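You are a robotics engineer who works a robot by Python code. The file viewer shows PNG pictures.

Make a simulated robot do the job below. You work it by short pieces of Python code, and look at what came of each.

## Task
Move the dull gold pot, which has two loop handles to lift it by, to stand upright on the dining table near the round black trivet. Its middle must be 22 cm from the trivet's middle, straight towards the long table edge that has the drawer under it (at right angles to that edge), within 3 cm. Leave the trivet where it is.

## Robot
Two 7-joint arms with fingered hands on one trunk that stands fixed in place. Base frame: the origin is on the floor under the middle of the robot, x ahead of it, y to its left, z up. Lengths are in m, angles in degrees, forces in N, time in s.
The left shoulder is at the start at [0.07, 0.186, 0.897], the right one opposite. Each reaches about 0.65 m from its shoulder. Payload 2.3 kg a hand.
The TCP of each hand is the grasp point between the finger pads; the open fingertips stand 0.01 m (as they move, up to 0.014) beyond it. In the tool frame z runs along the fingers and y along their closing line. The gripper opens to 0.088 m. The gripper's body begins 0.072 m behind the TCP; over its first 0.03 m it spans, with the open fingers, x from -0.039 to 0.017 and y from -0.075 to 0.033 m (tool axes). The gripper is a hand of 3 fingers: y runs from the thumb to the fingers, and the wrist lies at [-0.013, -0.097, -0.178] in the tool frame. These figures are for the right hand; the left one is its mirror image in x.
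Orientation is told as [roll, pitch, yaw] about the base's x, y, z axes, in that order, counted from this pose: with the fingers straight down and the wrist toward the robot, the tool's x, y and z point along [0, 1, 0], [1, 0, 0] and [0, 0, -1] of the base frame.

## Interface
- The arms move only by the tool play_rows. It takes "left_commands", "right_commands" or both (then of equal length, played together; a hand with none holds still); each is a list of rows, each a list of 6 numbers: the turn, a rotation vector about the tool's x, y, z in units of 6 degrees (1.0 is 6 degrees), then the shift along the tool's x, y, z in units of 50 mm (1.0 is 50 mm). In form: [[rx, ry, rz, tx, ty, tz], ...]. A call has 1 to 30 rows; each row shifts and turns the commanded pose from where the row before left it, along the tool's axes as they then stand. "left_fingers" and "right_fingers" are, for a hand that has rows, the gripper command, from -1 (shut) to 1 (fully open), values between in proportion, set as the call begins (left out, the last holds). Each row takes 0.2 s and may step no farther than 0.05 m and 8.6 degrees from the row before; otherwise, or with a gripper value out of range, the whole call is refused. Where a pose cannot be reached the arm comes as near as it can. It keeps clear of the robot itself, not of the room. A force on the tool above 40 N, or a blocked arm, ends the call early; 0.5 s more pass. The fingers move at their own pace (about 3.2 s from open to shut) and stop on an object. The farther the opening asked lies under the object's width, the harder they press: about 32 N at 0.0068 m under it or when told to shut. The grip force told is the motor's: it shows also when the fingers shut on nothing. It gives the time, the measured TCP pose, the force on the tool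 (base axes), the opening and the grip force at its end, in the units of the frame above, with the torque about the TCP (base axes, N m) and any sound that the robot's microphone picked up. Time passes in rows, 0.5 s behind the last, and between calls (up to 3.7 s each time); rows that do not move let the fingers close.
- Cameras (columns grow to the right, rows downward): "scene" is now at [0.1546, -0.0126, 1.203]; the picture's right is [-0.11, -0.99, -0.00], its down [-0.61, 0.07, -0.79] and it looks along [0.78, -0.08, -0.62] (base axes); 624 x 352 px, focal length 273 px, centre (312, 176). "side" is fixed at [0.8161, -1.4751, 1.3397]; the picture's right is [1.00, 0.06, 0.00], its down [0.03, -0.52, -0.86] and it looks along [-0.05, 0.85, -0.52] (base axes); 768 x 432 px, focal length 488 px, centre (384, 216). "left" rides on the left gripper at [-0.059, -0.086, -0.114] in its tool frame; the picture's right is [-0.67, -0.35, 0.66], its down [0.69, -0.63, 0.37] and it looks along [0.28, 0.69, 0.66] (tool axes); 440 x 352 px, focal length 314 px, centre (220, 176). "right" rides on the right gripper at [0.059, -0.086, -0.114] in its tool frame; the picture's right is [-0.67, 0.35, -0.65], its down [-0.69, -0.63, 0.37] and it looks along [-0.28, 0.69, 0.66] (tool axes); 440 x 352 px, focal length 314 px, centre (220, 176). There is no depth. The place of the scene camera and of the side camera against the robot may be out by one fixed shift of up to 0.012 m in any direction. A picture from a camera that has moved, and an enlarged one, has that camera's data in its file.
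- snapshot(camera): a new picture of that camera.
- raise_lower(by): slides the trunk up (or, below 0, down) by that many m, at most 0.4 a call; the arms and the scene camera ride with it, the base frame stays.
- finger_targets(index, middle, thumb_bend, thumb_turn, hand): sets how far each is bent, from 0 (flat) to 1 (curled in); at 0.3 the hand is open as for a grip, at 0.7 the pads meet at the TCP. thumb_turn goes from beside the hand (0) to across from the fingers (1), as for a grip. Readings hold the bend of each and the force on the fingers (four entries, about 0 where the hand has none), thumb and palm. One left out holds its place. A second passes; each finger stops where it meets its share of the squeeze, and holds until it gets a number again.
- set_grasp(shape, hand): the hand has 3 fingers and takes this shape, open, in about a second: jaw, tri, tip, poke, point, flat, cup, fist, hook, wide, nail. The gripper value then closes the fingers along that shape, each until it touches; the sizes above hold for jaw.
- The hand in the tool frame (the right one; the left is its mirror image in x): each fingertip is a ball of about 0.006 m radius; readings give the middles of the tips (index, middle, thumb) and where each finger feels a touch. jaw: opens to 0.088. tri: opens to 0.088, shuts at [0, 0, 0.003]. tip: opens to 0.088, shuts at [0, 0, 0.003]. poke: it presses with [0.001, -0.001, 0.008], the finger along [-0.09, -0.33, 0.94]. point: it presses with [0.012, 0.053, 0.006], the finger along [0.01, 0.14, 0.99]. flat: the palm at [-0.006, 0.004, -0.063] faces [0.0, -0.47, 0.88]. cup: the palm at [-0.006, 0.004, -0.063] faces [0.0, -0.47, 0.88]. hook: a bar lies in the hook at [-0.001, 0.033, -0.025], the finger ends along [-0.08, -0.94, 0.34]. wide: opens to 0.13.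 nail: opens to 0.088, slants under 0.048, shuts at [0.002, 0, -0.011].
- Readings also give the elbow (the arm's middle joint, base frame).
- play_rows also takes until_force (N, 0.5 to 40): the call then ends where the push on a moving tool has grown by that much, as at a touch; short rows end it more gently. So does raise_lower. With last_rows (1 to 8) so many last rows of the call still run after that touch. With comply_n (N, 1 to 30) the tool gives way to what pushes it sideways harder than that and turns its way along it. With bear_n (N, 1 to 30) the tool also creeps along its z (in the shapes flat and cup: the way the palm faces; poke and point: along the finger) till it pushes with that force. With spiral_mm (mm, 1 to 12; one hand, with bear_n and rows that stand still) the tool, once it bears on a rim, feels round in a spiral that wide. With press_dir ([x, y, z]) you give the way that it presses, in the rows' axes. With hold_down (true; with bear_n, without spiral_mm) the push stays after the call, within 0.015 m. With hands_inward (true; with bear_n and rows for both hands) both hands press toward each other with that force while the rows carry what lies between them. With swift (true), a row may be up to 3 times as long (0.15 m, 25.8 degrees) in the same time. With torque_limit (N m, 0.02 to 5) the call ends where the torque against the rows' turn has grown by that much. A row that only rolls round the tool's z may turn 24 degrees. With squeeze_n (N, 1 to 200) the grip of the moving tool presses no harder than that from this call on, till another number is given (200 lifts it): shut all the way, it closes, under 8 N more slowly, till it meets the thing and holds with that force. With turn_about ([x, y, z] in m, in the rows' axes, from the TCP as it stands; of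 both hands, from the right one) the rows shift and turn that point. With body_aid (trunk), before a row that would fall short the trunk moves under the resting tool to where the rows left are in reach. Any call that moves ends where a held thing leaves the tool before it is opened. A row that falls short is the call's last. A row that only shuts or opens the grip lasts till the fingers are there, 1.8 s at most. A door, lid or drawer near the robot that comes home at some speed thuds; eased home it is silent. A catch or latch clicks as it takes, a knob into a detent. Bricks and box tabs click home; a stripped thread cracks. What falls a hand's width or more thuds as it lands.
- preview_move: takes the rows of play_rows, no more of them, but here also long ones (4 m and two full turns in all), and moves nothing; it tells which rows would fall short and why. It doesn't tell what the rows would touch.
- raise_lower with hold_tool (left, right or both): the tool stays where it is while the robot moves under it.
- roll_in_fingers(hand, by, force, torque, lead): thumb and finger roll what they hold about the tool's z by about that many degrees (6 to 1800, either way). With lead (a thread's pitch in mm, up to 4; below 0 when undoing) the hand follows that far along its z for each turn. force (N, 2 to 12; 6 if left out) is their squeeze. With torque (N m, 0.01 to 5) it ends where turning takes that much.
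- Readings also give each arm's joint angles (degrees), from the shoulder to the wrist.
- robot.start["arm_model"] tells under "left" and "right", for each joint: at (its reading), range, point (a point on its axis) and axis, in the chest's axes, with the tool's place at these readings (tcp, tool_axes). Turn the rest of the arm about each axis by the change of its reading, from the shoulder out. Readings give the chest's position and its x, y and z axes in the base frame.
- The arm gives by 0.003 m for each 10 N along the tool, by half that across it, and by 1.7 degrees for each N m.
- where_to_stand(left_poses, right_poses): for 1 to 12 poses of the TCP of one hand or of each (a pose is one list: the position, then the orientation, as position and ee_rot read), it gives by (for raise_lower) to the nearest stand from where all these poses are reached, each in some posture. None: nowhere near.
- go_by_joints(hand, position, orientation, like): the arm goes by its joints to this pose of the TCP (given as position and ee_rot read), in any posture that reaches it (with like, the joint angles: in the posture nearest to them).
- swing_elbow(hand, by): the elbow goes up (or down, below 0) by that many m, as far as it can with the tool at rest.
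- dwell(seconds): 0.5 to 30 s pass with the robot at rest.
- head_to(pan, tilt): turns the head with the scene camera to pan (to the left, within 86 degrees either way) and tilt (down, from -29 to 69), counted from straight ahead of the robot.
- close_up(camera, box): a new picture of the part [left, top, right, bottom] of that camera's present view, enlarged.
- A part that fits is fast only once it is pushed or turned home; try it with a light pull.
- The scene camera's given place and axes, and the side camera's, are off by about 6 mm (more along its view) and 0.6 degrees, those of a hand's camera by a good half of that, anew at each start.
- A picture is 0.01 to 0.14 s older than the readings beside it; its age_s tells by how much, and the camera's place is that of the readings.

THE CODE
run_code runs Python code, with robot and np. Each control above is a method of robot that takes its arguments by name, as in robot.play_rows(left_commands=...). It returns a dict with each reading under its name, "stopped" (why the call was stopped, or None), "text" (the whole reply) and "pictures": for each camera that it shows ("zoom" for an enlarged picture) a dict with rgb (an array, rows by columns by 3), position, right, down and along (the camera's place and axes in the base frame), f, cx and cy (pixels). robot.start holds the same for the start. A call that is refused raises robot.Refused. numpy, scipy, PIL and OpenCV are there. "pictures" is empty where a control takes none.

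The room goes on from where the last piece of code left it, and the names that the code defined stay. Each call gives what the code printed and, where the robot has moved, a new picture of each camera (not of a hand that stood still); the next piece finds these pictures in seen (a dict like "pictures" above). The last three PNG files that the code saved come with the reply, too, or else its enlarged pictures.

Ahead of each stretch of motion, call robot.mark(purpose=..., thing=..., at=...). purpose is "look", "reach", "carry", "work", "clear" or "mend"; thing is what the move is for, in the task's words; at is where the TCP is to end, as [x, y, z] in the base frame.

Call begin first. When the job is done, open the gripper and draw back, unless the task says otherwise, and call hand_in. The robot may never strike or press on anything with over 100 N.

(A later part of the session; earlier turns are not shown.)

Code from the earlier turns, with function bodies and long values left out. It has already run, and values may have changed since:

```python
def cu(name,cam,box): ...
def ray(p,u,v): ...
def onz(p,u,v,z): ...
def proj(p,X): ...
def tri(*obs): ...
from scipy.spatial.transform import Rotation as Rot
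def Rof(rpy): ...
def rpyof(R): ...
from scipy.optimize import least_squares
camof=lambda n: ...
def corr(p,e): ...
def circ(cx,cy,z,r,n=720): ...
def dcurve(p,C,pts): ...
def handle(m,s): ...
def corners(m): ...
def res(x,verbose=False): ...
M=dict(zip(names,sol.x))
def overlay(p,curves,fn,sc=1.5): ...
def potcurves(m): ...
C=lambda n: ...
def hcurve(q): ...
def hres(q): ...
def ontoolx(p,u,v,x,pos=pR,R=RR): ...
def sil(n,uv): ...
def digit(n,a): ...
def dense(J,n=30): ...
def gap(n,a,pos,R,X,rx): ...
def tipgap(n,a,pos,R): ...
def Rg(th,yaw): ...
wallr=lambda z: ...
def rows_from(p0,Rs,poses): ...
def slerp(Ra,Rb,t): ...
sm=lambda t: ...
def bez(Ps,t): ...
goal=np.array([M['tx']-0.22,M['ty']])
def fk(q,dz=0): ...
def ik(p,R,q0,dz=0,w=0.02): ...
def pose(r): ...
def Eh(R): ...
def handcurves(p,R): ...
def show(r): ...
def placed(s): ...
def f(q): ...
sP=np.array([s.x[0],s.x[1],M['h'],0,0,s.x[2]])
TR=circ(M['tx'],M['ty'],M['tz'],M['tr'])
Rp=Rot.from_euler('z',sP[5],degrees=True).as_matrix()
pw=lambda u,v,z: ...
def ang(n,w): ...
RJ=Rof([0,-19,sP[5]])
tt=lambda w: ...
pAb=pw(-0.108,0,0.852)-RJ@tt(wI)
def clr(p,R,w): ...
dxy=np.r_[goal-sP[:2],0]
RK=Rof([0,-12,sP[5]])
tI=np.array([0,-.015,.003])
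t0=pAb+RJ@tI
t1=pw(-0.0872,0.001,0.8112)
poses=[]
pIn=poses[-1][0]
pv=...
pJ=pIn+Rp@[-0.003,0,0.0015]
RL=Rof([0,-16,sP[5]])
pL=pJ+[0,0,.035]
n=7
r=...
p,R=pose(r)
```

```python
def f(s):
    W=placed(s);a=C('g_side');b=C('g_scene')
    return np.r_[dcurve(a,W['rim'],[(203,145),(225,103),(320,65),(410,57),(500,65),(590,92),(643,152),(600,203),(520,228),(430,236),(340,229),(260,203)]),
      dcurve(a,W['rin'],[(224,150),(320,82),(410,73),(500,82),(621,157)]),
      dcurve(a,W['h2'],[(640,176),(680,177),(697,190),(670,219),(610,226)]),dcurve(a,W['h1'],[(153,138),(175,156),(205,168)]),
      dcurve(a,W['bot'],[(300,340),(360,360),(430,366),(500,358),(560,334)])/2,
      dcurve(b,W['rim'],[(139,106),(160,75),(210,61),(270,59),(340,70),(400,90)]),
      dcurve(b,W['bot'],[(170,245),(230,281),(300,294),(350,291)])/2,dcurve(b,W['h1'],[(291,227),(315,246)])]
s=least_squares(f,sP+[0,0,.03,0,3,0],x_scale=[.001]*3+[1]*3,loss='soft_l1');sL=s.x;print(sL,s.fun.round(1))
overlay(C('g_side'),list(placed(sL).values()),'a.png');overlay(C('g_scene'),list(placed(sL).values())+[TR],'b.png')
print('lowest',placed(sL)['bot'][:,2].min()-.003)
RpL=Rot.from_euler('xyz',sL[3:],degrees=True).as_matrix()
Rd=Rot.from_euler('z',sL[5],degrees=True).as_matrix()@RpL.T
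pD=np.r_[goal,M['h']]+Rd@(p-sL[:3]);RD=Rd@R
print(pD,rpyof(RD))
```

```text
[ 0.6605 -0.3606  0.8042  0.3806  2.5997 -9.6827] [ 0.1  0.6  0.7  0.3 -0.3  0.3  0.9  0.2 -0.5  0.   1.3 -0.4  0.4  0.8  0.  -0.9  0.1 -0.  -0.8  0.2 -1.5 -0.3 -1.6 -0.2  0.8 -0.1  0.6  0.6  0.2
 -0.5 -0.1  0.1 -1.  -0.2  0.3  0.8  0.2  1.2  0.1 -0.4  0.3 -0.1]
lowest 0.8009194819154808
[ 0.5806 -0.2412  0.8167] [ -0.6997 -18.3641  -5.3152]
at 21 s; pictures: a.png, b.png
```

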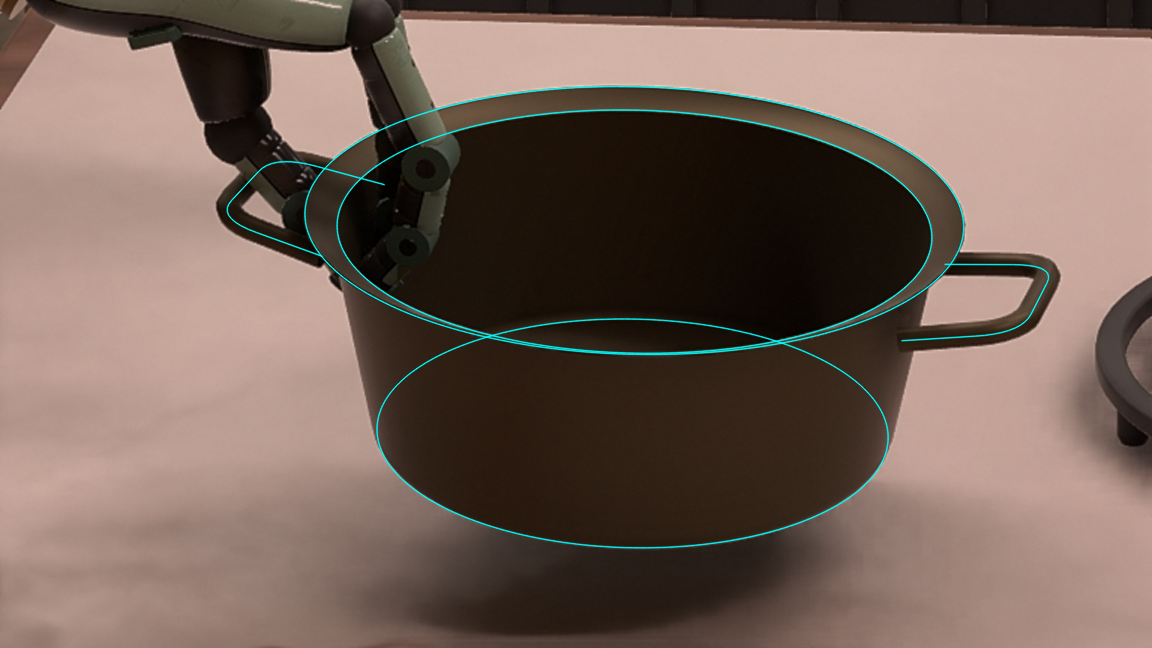

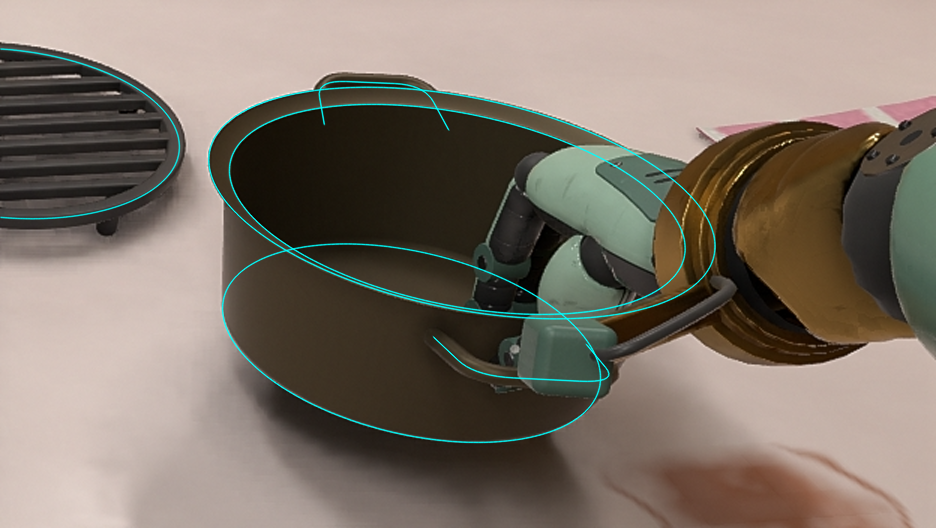

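```python
pH=pD+[0,0,.007];n=12
poses=[(bez([pL,pL+[0,.05,.003],np.r_[pH[:2],pL[2]+.003],pH],sm(k/n)),slerp(RL,RD,sm(min(1,k/6)))) for k in range(1,n+1)]
rows3=rows_from(pL,RL,poses)
down=rows_from(pH,RD,[(pH-[0,0,.002*k],RD) for k in range(1,6)])
pv=robot.preview_move(right_commands=rows3+down)['text'];print(pv)
if pv.startswith('every'):
    robot.mark(purpose='carry',thing='dull gold pot',at=[float(v) for v in pD])
    r=robot.play_rows(right_commands=rows3);show(r)
    if r['stopped'] is None:
        r=robot.play_rows(right_commands=down,until_force=2.5);show(r)
    p,R=pose(r)
    cu('g_side','side',[280,110,408,182])
    sG=np.r_[goal,M['h'],0,0,sL[5]]
    overlay(C('g_side'),list(placed(sG).values())+[TR],'a.png')
```

```text
every row is in reach
right fingertips at the last pose, as now bent (base frame): [[0.586, -0.237, 0.812], [0.586, -0.25, 0.812], [0.577, -0.241, 0.81]]
stopped: None
t: 24.3
right_position: [0.5802, -0.2402, 0.8223]
right_ee_rot: [-0.5, -18.0, -5.5]
right_ft_force: [0.1, -0.2, -1.3]
right_torque: [0.0, 0.16, 0.0]
right_width: 0.0001
right_grip_force: 32.0
right_shape: jaw
right_bend: [0.7, 0.7, 0.71, 1.0]
right_finger forces: [20.2, 11.9, 0.1, 0.0, 36.2, 0.1]
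right_fingertips: [[0.0045, 0.0053, 0.003], [-0.0116, 0.0062, 0.0031], [0.0001, -0.0048, 0.0015]]
right_touch: [[0.0054, 0.0034, 0.0026], [-0.0121, 0.0031, 0.0018], [-0.0002, -0.0024, 0.002]]
right_joint angles: [138.6, 2.4, -9.6, 80.0, -123.2, 5.9, 124.8]
right_elbow: [0.2381, -0.1982, 1.0566]
right joints allow a turn about the tool's z of: [20.0, -60.0]
stopped: stopped in row 5 (right hand): the force on the tool changed by as much as was asked; the commanded pose now lies on the row's line, as far along as the tool got
t: 26.0
right_position: [0.5798, -0.2398, 0.8149]
right_ee_rot: [-0.4, -18.2, -5.6]
right_ft_force: [0.1, 0.4, -0.9]
right_torque: [-0.02, 0.04, -0.04]
right_width: 0.0001
right_grip_force: 32.2
right_shape: jaw
right_bend: [0.7, 0.7, 0.71, 1.0]
right_finger forces: [21.0, 12.2, 0.0, 0.0, 33.6, 0.0]
right_fingertips: [[0.0045, 0.0053, 0.003], [-0.0116, 0.0062, 0.0031], [0.0001, -0.0048, 0.0015]]
right_touch: [[0.0054, 0.003, 0.0024], [-0.0118, 0.0032, 0.0018], [-0.0001, -0.0023, 0.0018]]
right_joint angles: [138.3, 4.5, -6.9, 80.9, -123.3, 3.0, 122.5]
right_elbow: [0.2384, -0.2057, 1.0518]
right joints allow a turn about the tool's z of: [20.0, -60.0]
stopped in row 5 (right hand): the force on the tool changed by as much as was asked; the commanded pose now lies on the row's line, as far along as the tool got
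at 26 s; pictures: scene, right, side, a.png
```

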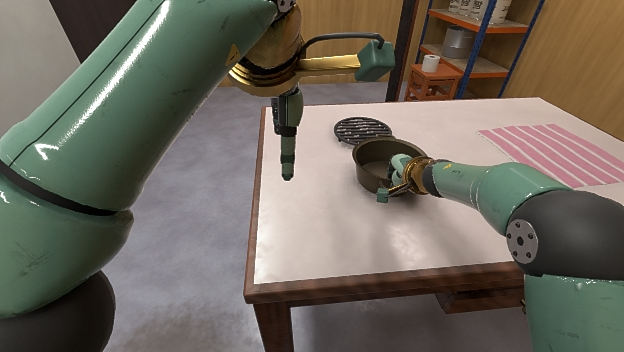

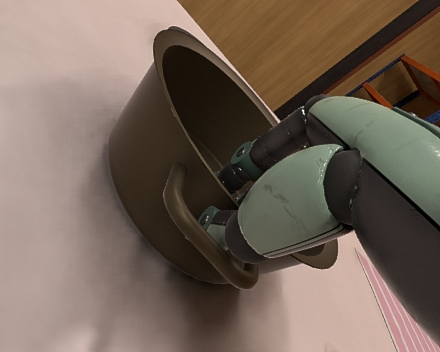

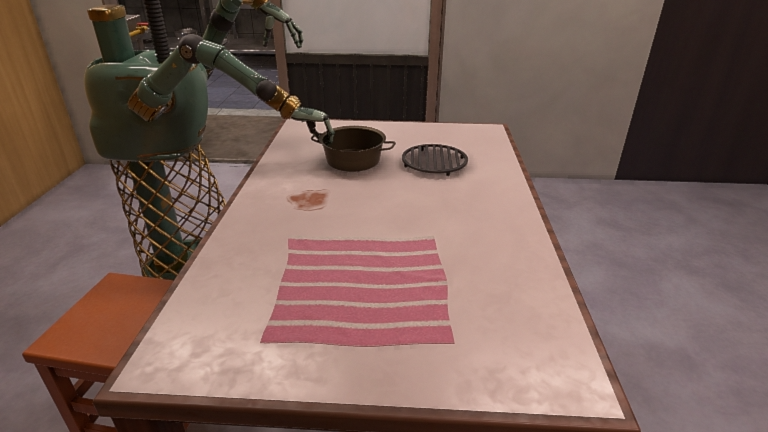

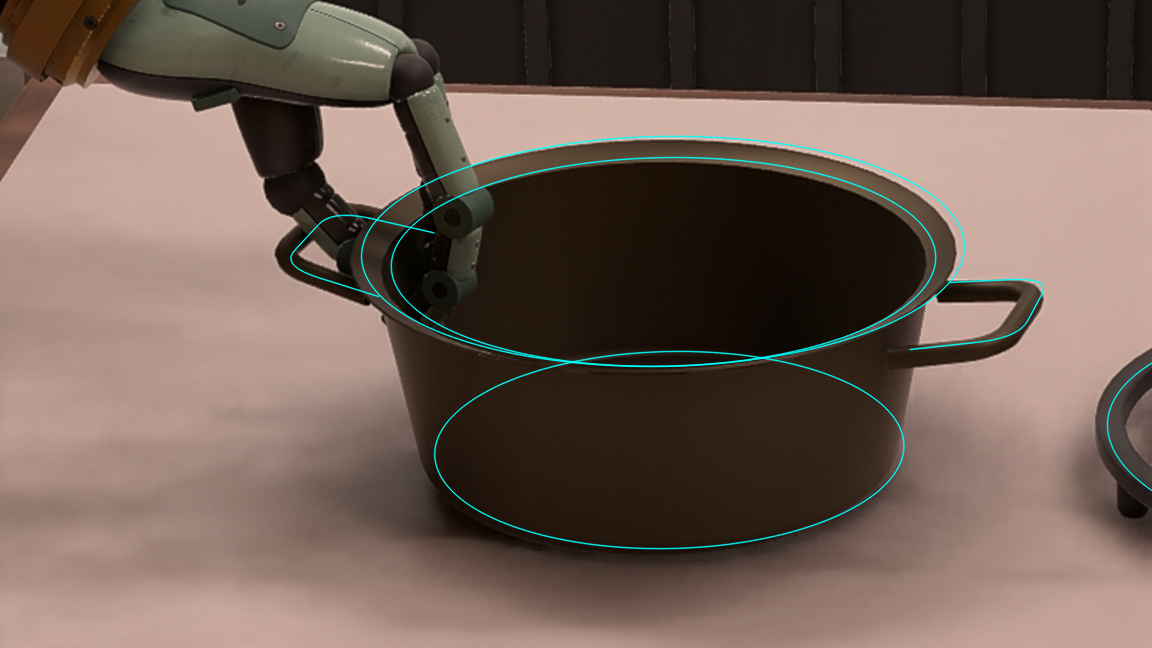

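```python
a=np.radians(17);dT=R@[0,-np.sin(a),-np.cos(a)];nT=R@[0,np.cos(a),-np.sin(a)]
poses=[(p+nT*s_+dT*d_,R) for s_,d_ in[(.002,0),(.004,0),(.0055,.001),(.0055,.003),(.0055,.008),(.0055,.016),(.0055,.026),(.0055,.038),(.0055,.052),(.008,.068),(.013,.084)]]
pO=poses[-1][0];pE=pO+[-.06,-.02,.05]
away=rows_from(pO,R,[(pO+(pE-pO)*np.sin(k/7*np.pi/2),R) for k in range(1,8)])
out=rows_from(p,R,poses)
pv=robot.preview_move(right_commands=out+away)['text'];print(pv,pO,pE)
if pv.startswith('every'):
    robot.mark(purpose='clear',thing='dull gold pot',at=[float(v) for v in pE])
    r=robot.play_rows(right_commands=out,right_fingers=-0.59);show(r)
    if r['stopped'] is None and max(r['right_finger forces'])<0.6:
        r=robot.play_rows(right_commands=away,right_fingers=1);show(r)
    cu('g_side','side',[295,105,475,206]);cu('g_scene','scene',[310,105,470,205])
```

```text
every row is in reach
right fingertips at the last pose, as now bent (base frame): [[0.488, -0.253, 0.94], [0.488, -0.27, 0.941], [0.478, -0.257, 0.938]] [ 0.5422 -0.2355  0.891 ] [ 0.4822 -0.2555  0.941 ]
stopped: None
t: 28.7
right_position: [0.5416, -0.2362, 0.8921]
right_ee_rot: [-0.4, -18.2, -5.5]
right_ft_force: [-0.1, 0.5, 0.6]
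right_torque: [0.01, -0.03, 0.0]
right_width: 0.0187
right_grip_force: 0.1
right_shape: jaw
right_bend: [0.62, 0.62, 0.61, 1.0]
right_finger forces: [0.0, 0.0, 0.0, 0.1, 0.0, 0.0]
right_fingertips: [[0.0049, 0.0153, 0.0025], [-0.0087, 0.015, 0.0028], [-0.0008, -0.0167, 0.0017]]
right_joint angles: [152.1, -7.2, -20.0, 87.6, -121.2, 18.6, 130.0]
right_elbow: [0.1943, -0.1636, 1.0906]
right joints allow a turn about the tool's z of: [10.0, -70.0]
stopped: None
t: 30.4
right_position: [0.4817, -0.2582, 0.9404]
right_ee_rot: [-0.5, -18.2, -5.5]
right_ft_force: [-0.4, 0.4, 0.4]
right_torque: [-0.01, 0.01, 0.01]
right_width: 0.0818
right_grip_force: 0.2
right_shape: jaw
right_bend: [0.31, 0.3, 0.34, 0.98]
right_finger forces: [0.0, 0.0, 0.0, 0.0, 0.1, 0.0]
right_fingertips: [[0.0042, 0.0476, 0.0029], [-0.0096, 0.0506, 0.0033], [0.0005, -0.0501, 0.0021]]
right_joint angles: [167.6, -8.1, -24.9, 97.8, -126.5, 26.5, 129.8]
right_elbow: [0.1373, -0.1641, 1.1131]
right joints allow a turn about the tool's z of: [10.0, -80.0]
at 30 s; pictures: scene, right, side, 075_zoom.png, 076_zoom.png
```

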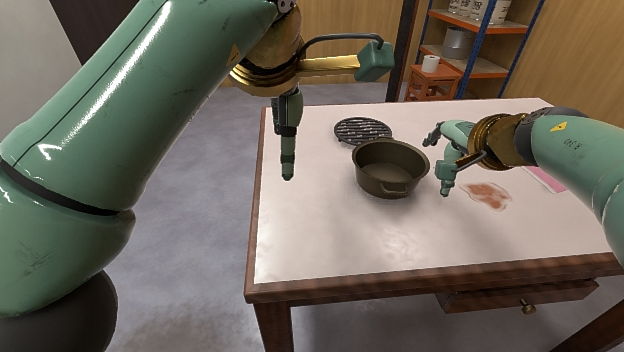

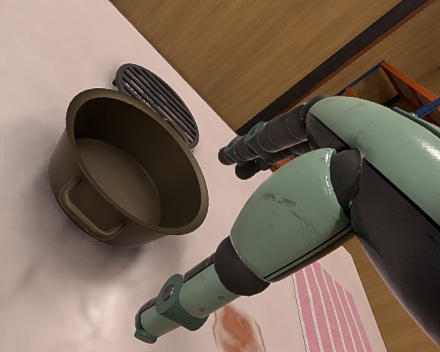

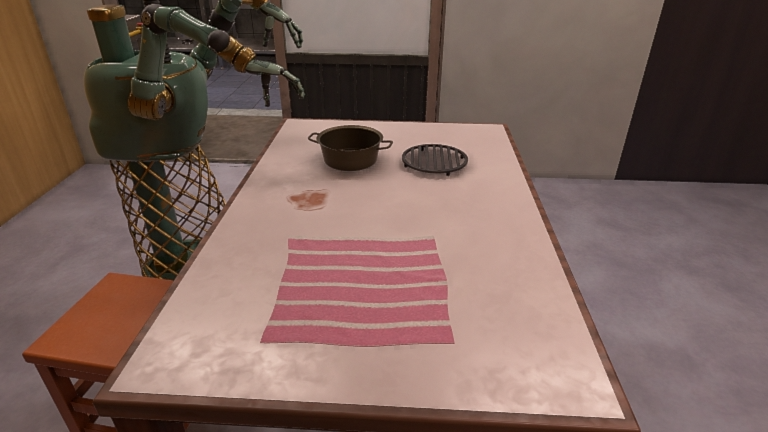

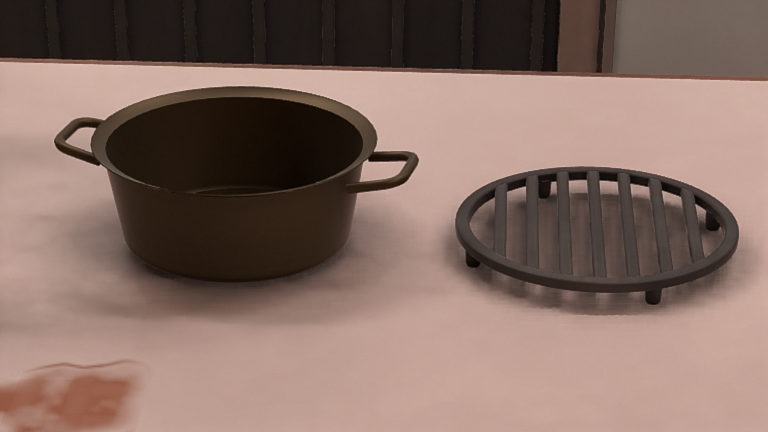

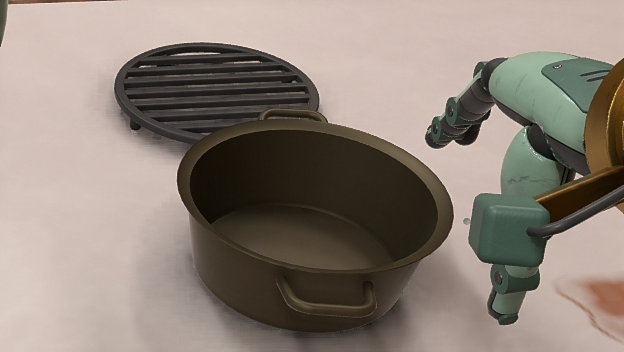

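```python
a=C('g_side');b=C('g_scene')
for cam,pts in((a,[(91,146),(120,112),(170,94),(240,86),(310,94),(360,114),(377,140),(340,174),(240,196),(150,186)]),(b,[(177,178),(200,141),(280,119),(360,131),(420,162),(453,212),(420,257),(340,273),(260,258),(200,221)])):
    s=least_squares(lambda q:dcurve(cam,circ(q[0],q[1],M['pz'],M['pr']),pts),goal,x_scale=.001)
    print(s.x,'from trivet',s.x-[M['tx'],M['ty']],'off goal',np.linalg.norm(s.x-goal).round(4),s.fun.round(1))
sF=np.r_[s.x,M['h'],0,0,-13]
overlay(a,list(placed(sF).values())+[TR],'a.png');overlay(b,list(placed(sF).values())+[TR],'b.png')
```

```text
[ 0.6481 -0.2543] from trivet [-0.23   -0.0013] off goal 0.0101 [-0.  -1.5 -0.4  0.6 -0.4 -0.7  0.2 -1.5  0.5 -0.8]
[ 0.6481 -0.2537] from trivet [-0.23   -0.0007] off goal 0.01 [ 0.  -1.3 -0.5 -0.5 -1.2 -0.1 -1.2 -0.2  0.2 -1.2]
at 30 s; pictures: a.png, b.png
```

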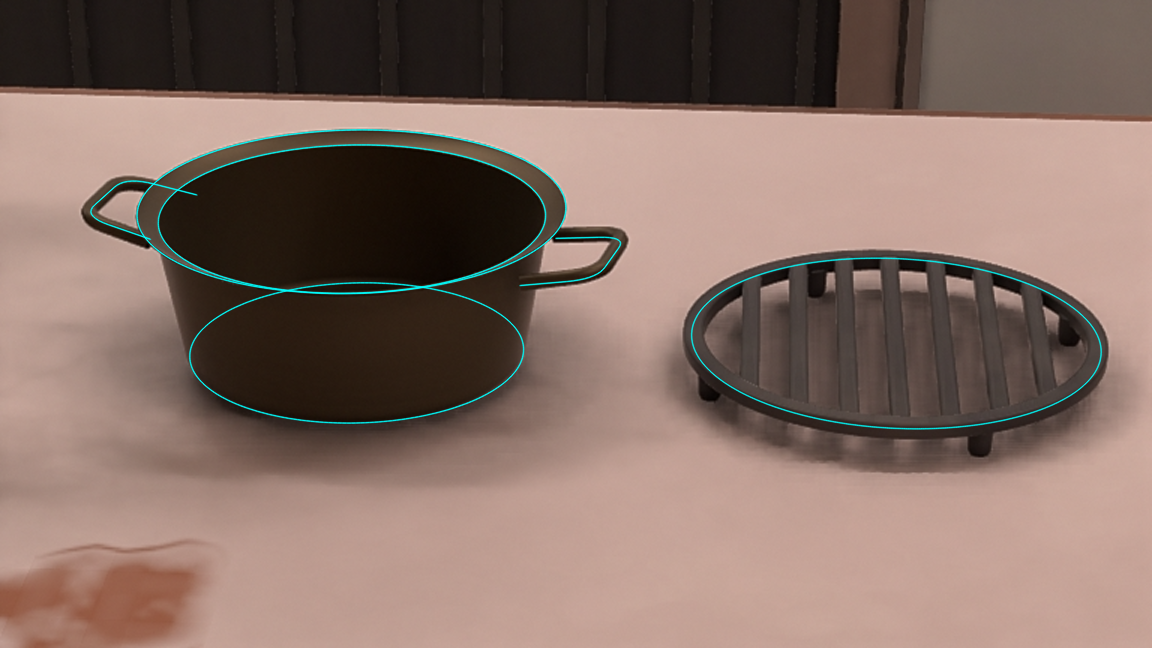

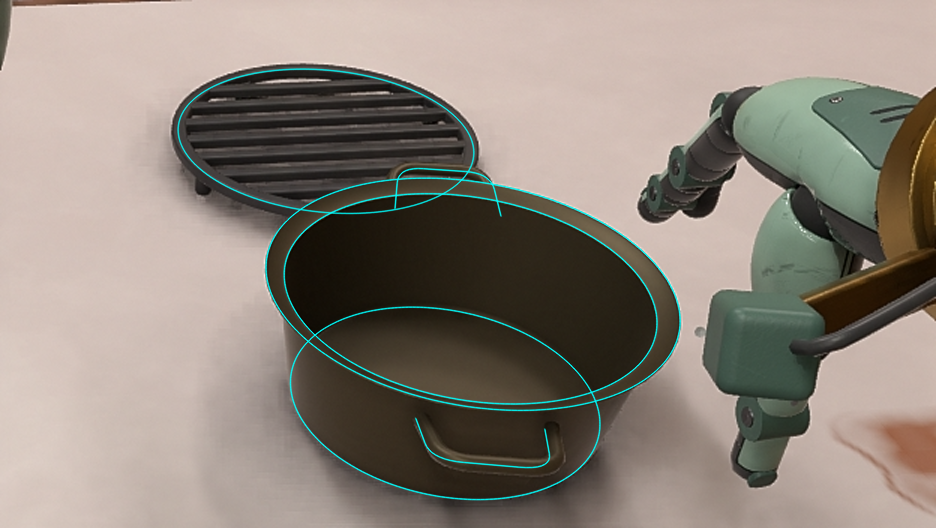

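```python
X=onz(b,467,221,M['h']);uv=proj(C('full_side'),X);print(X,uv)
cu('d_side','side',[int(uv[0])-64,int(uv[1])-36,int(uv[0])+64,int(uv[1])+36]);cu('d_scene','scene',[400,145,480,190])
```

```text
[ 0.6889 -0.4017  0.7714] [360.1696 185.9351]
at 30 s; pictures: 078_zoom.png, 079_zoom.png
```

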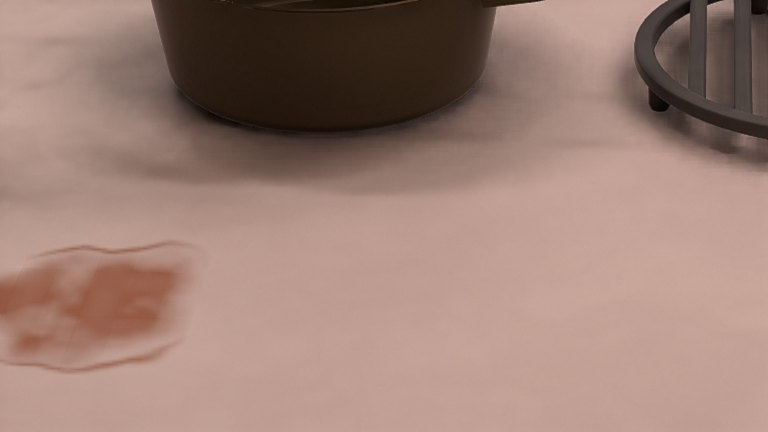

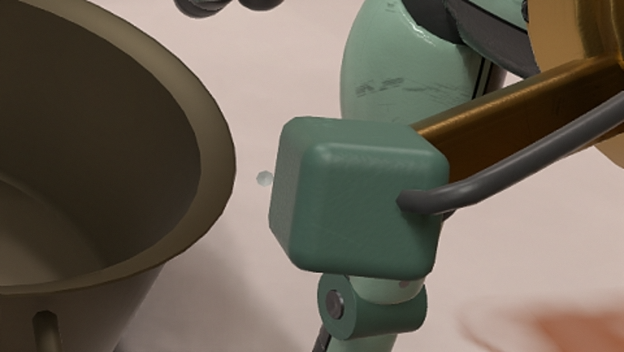

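Request:
hand_in()

```text
Handed in.
```

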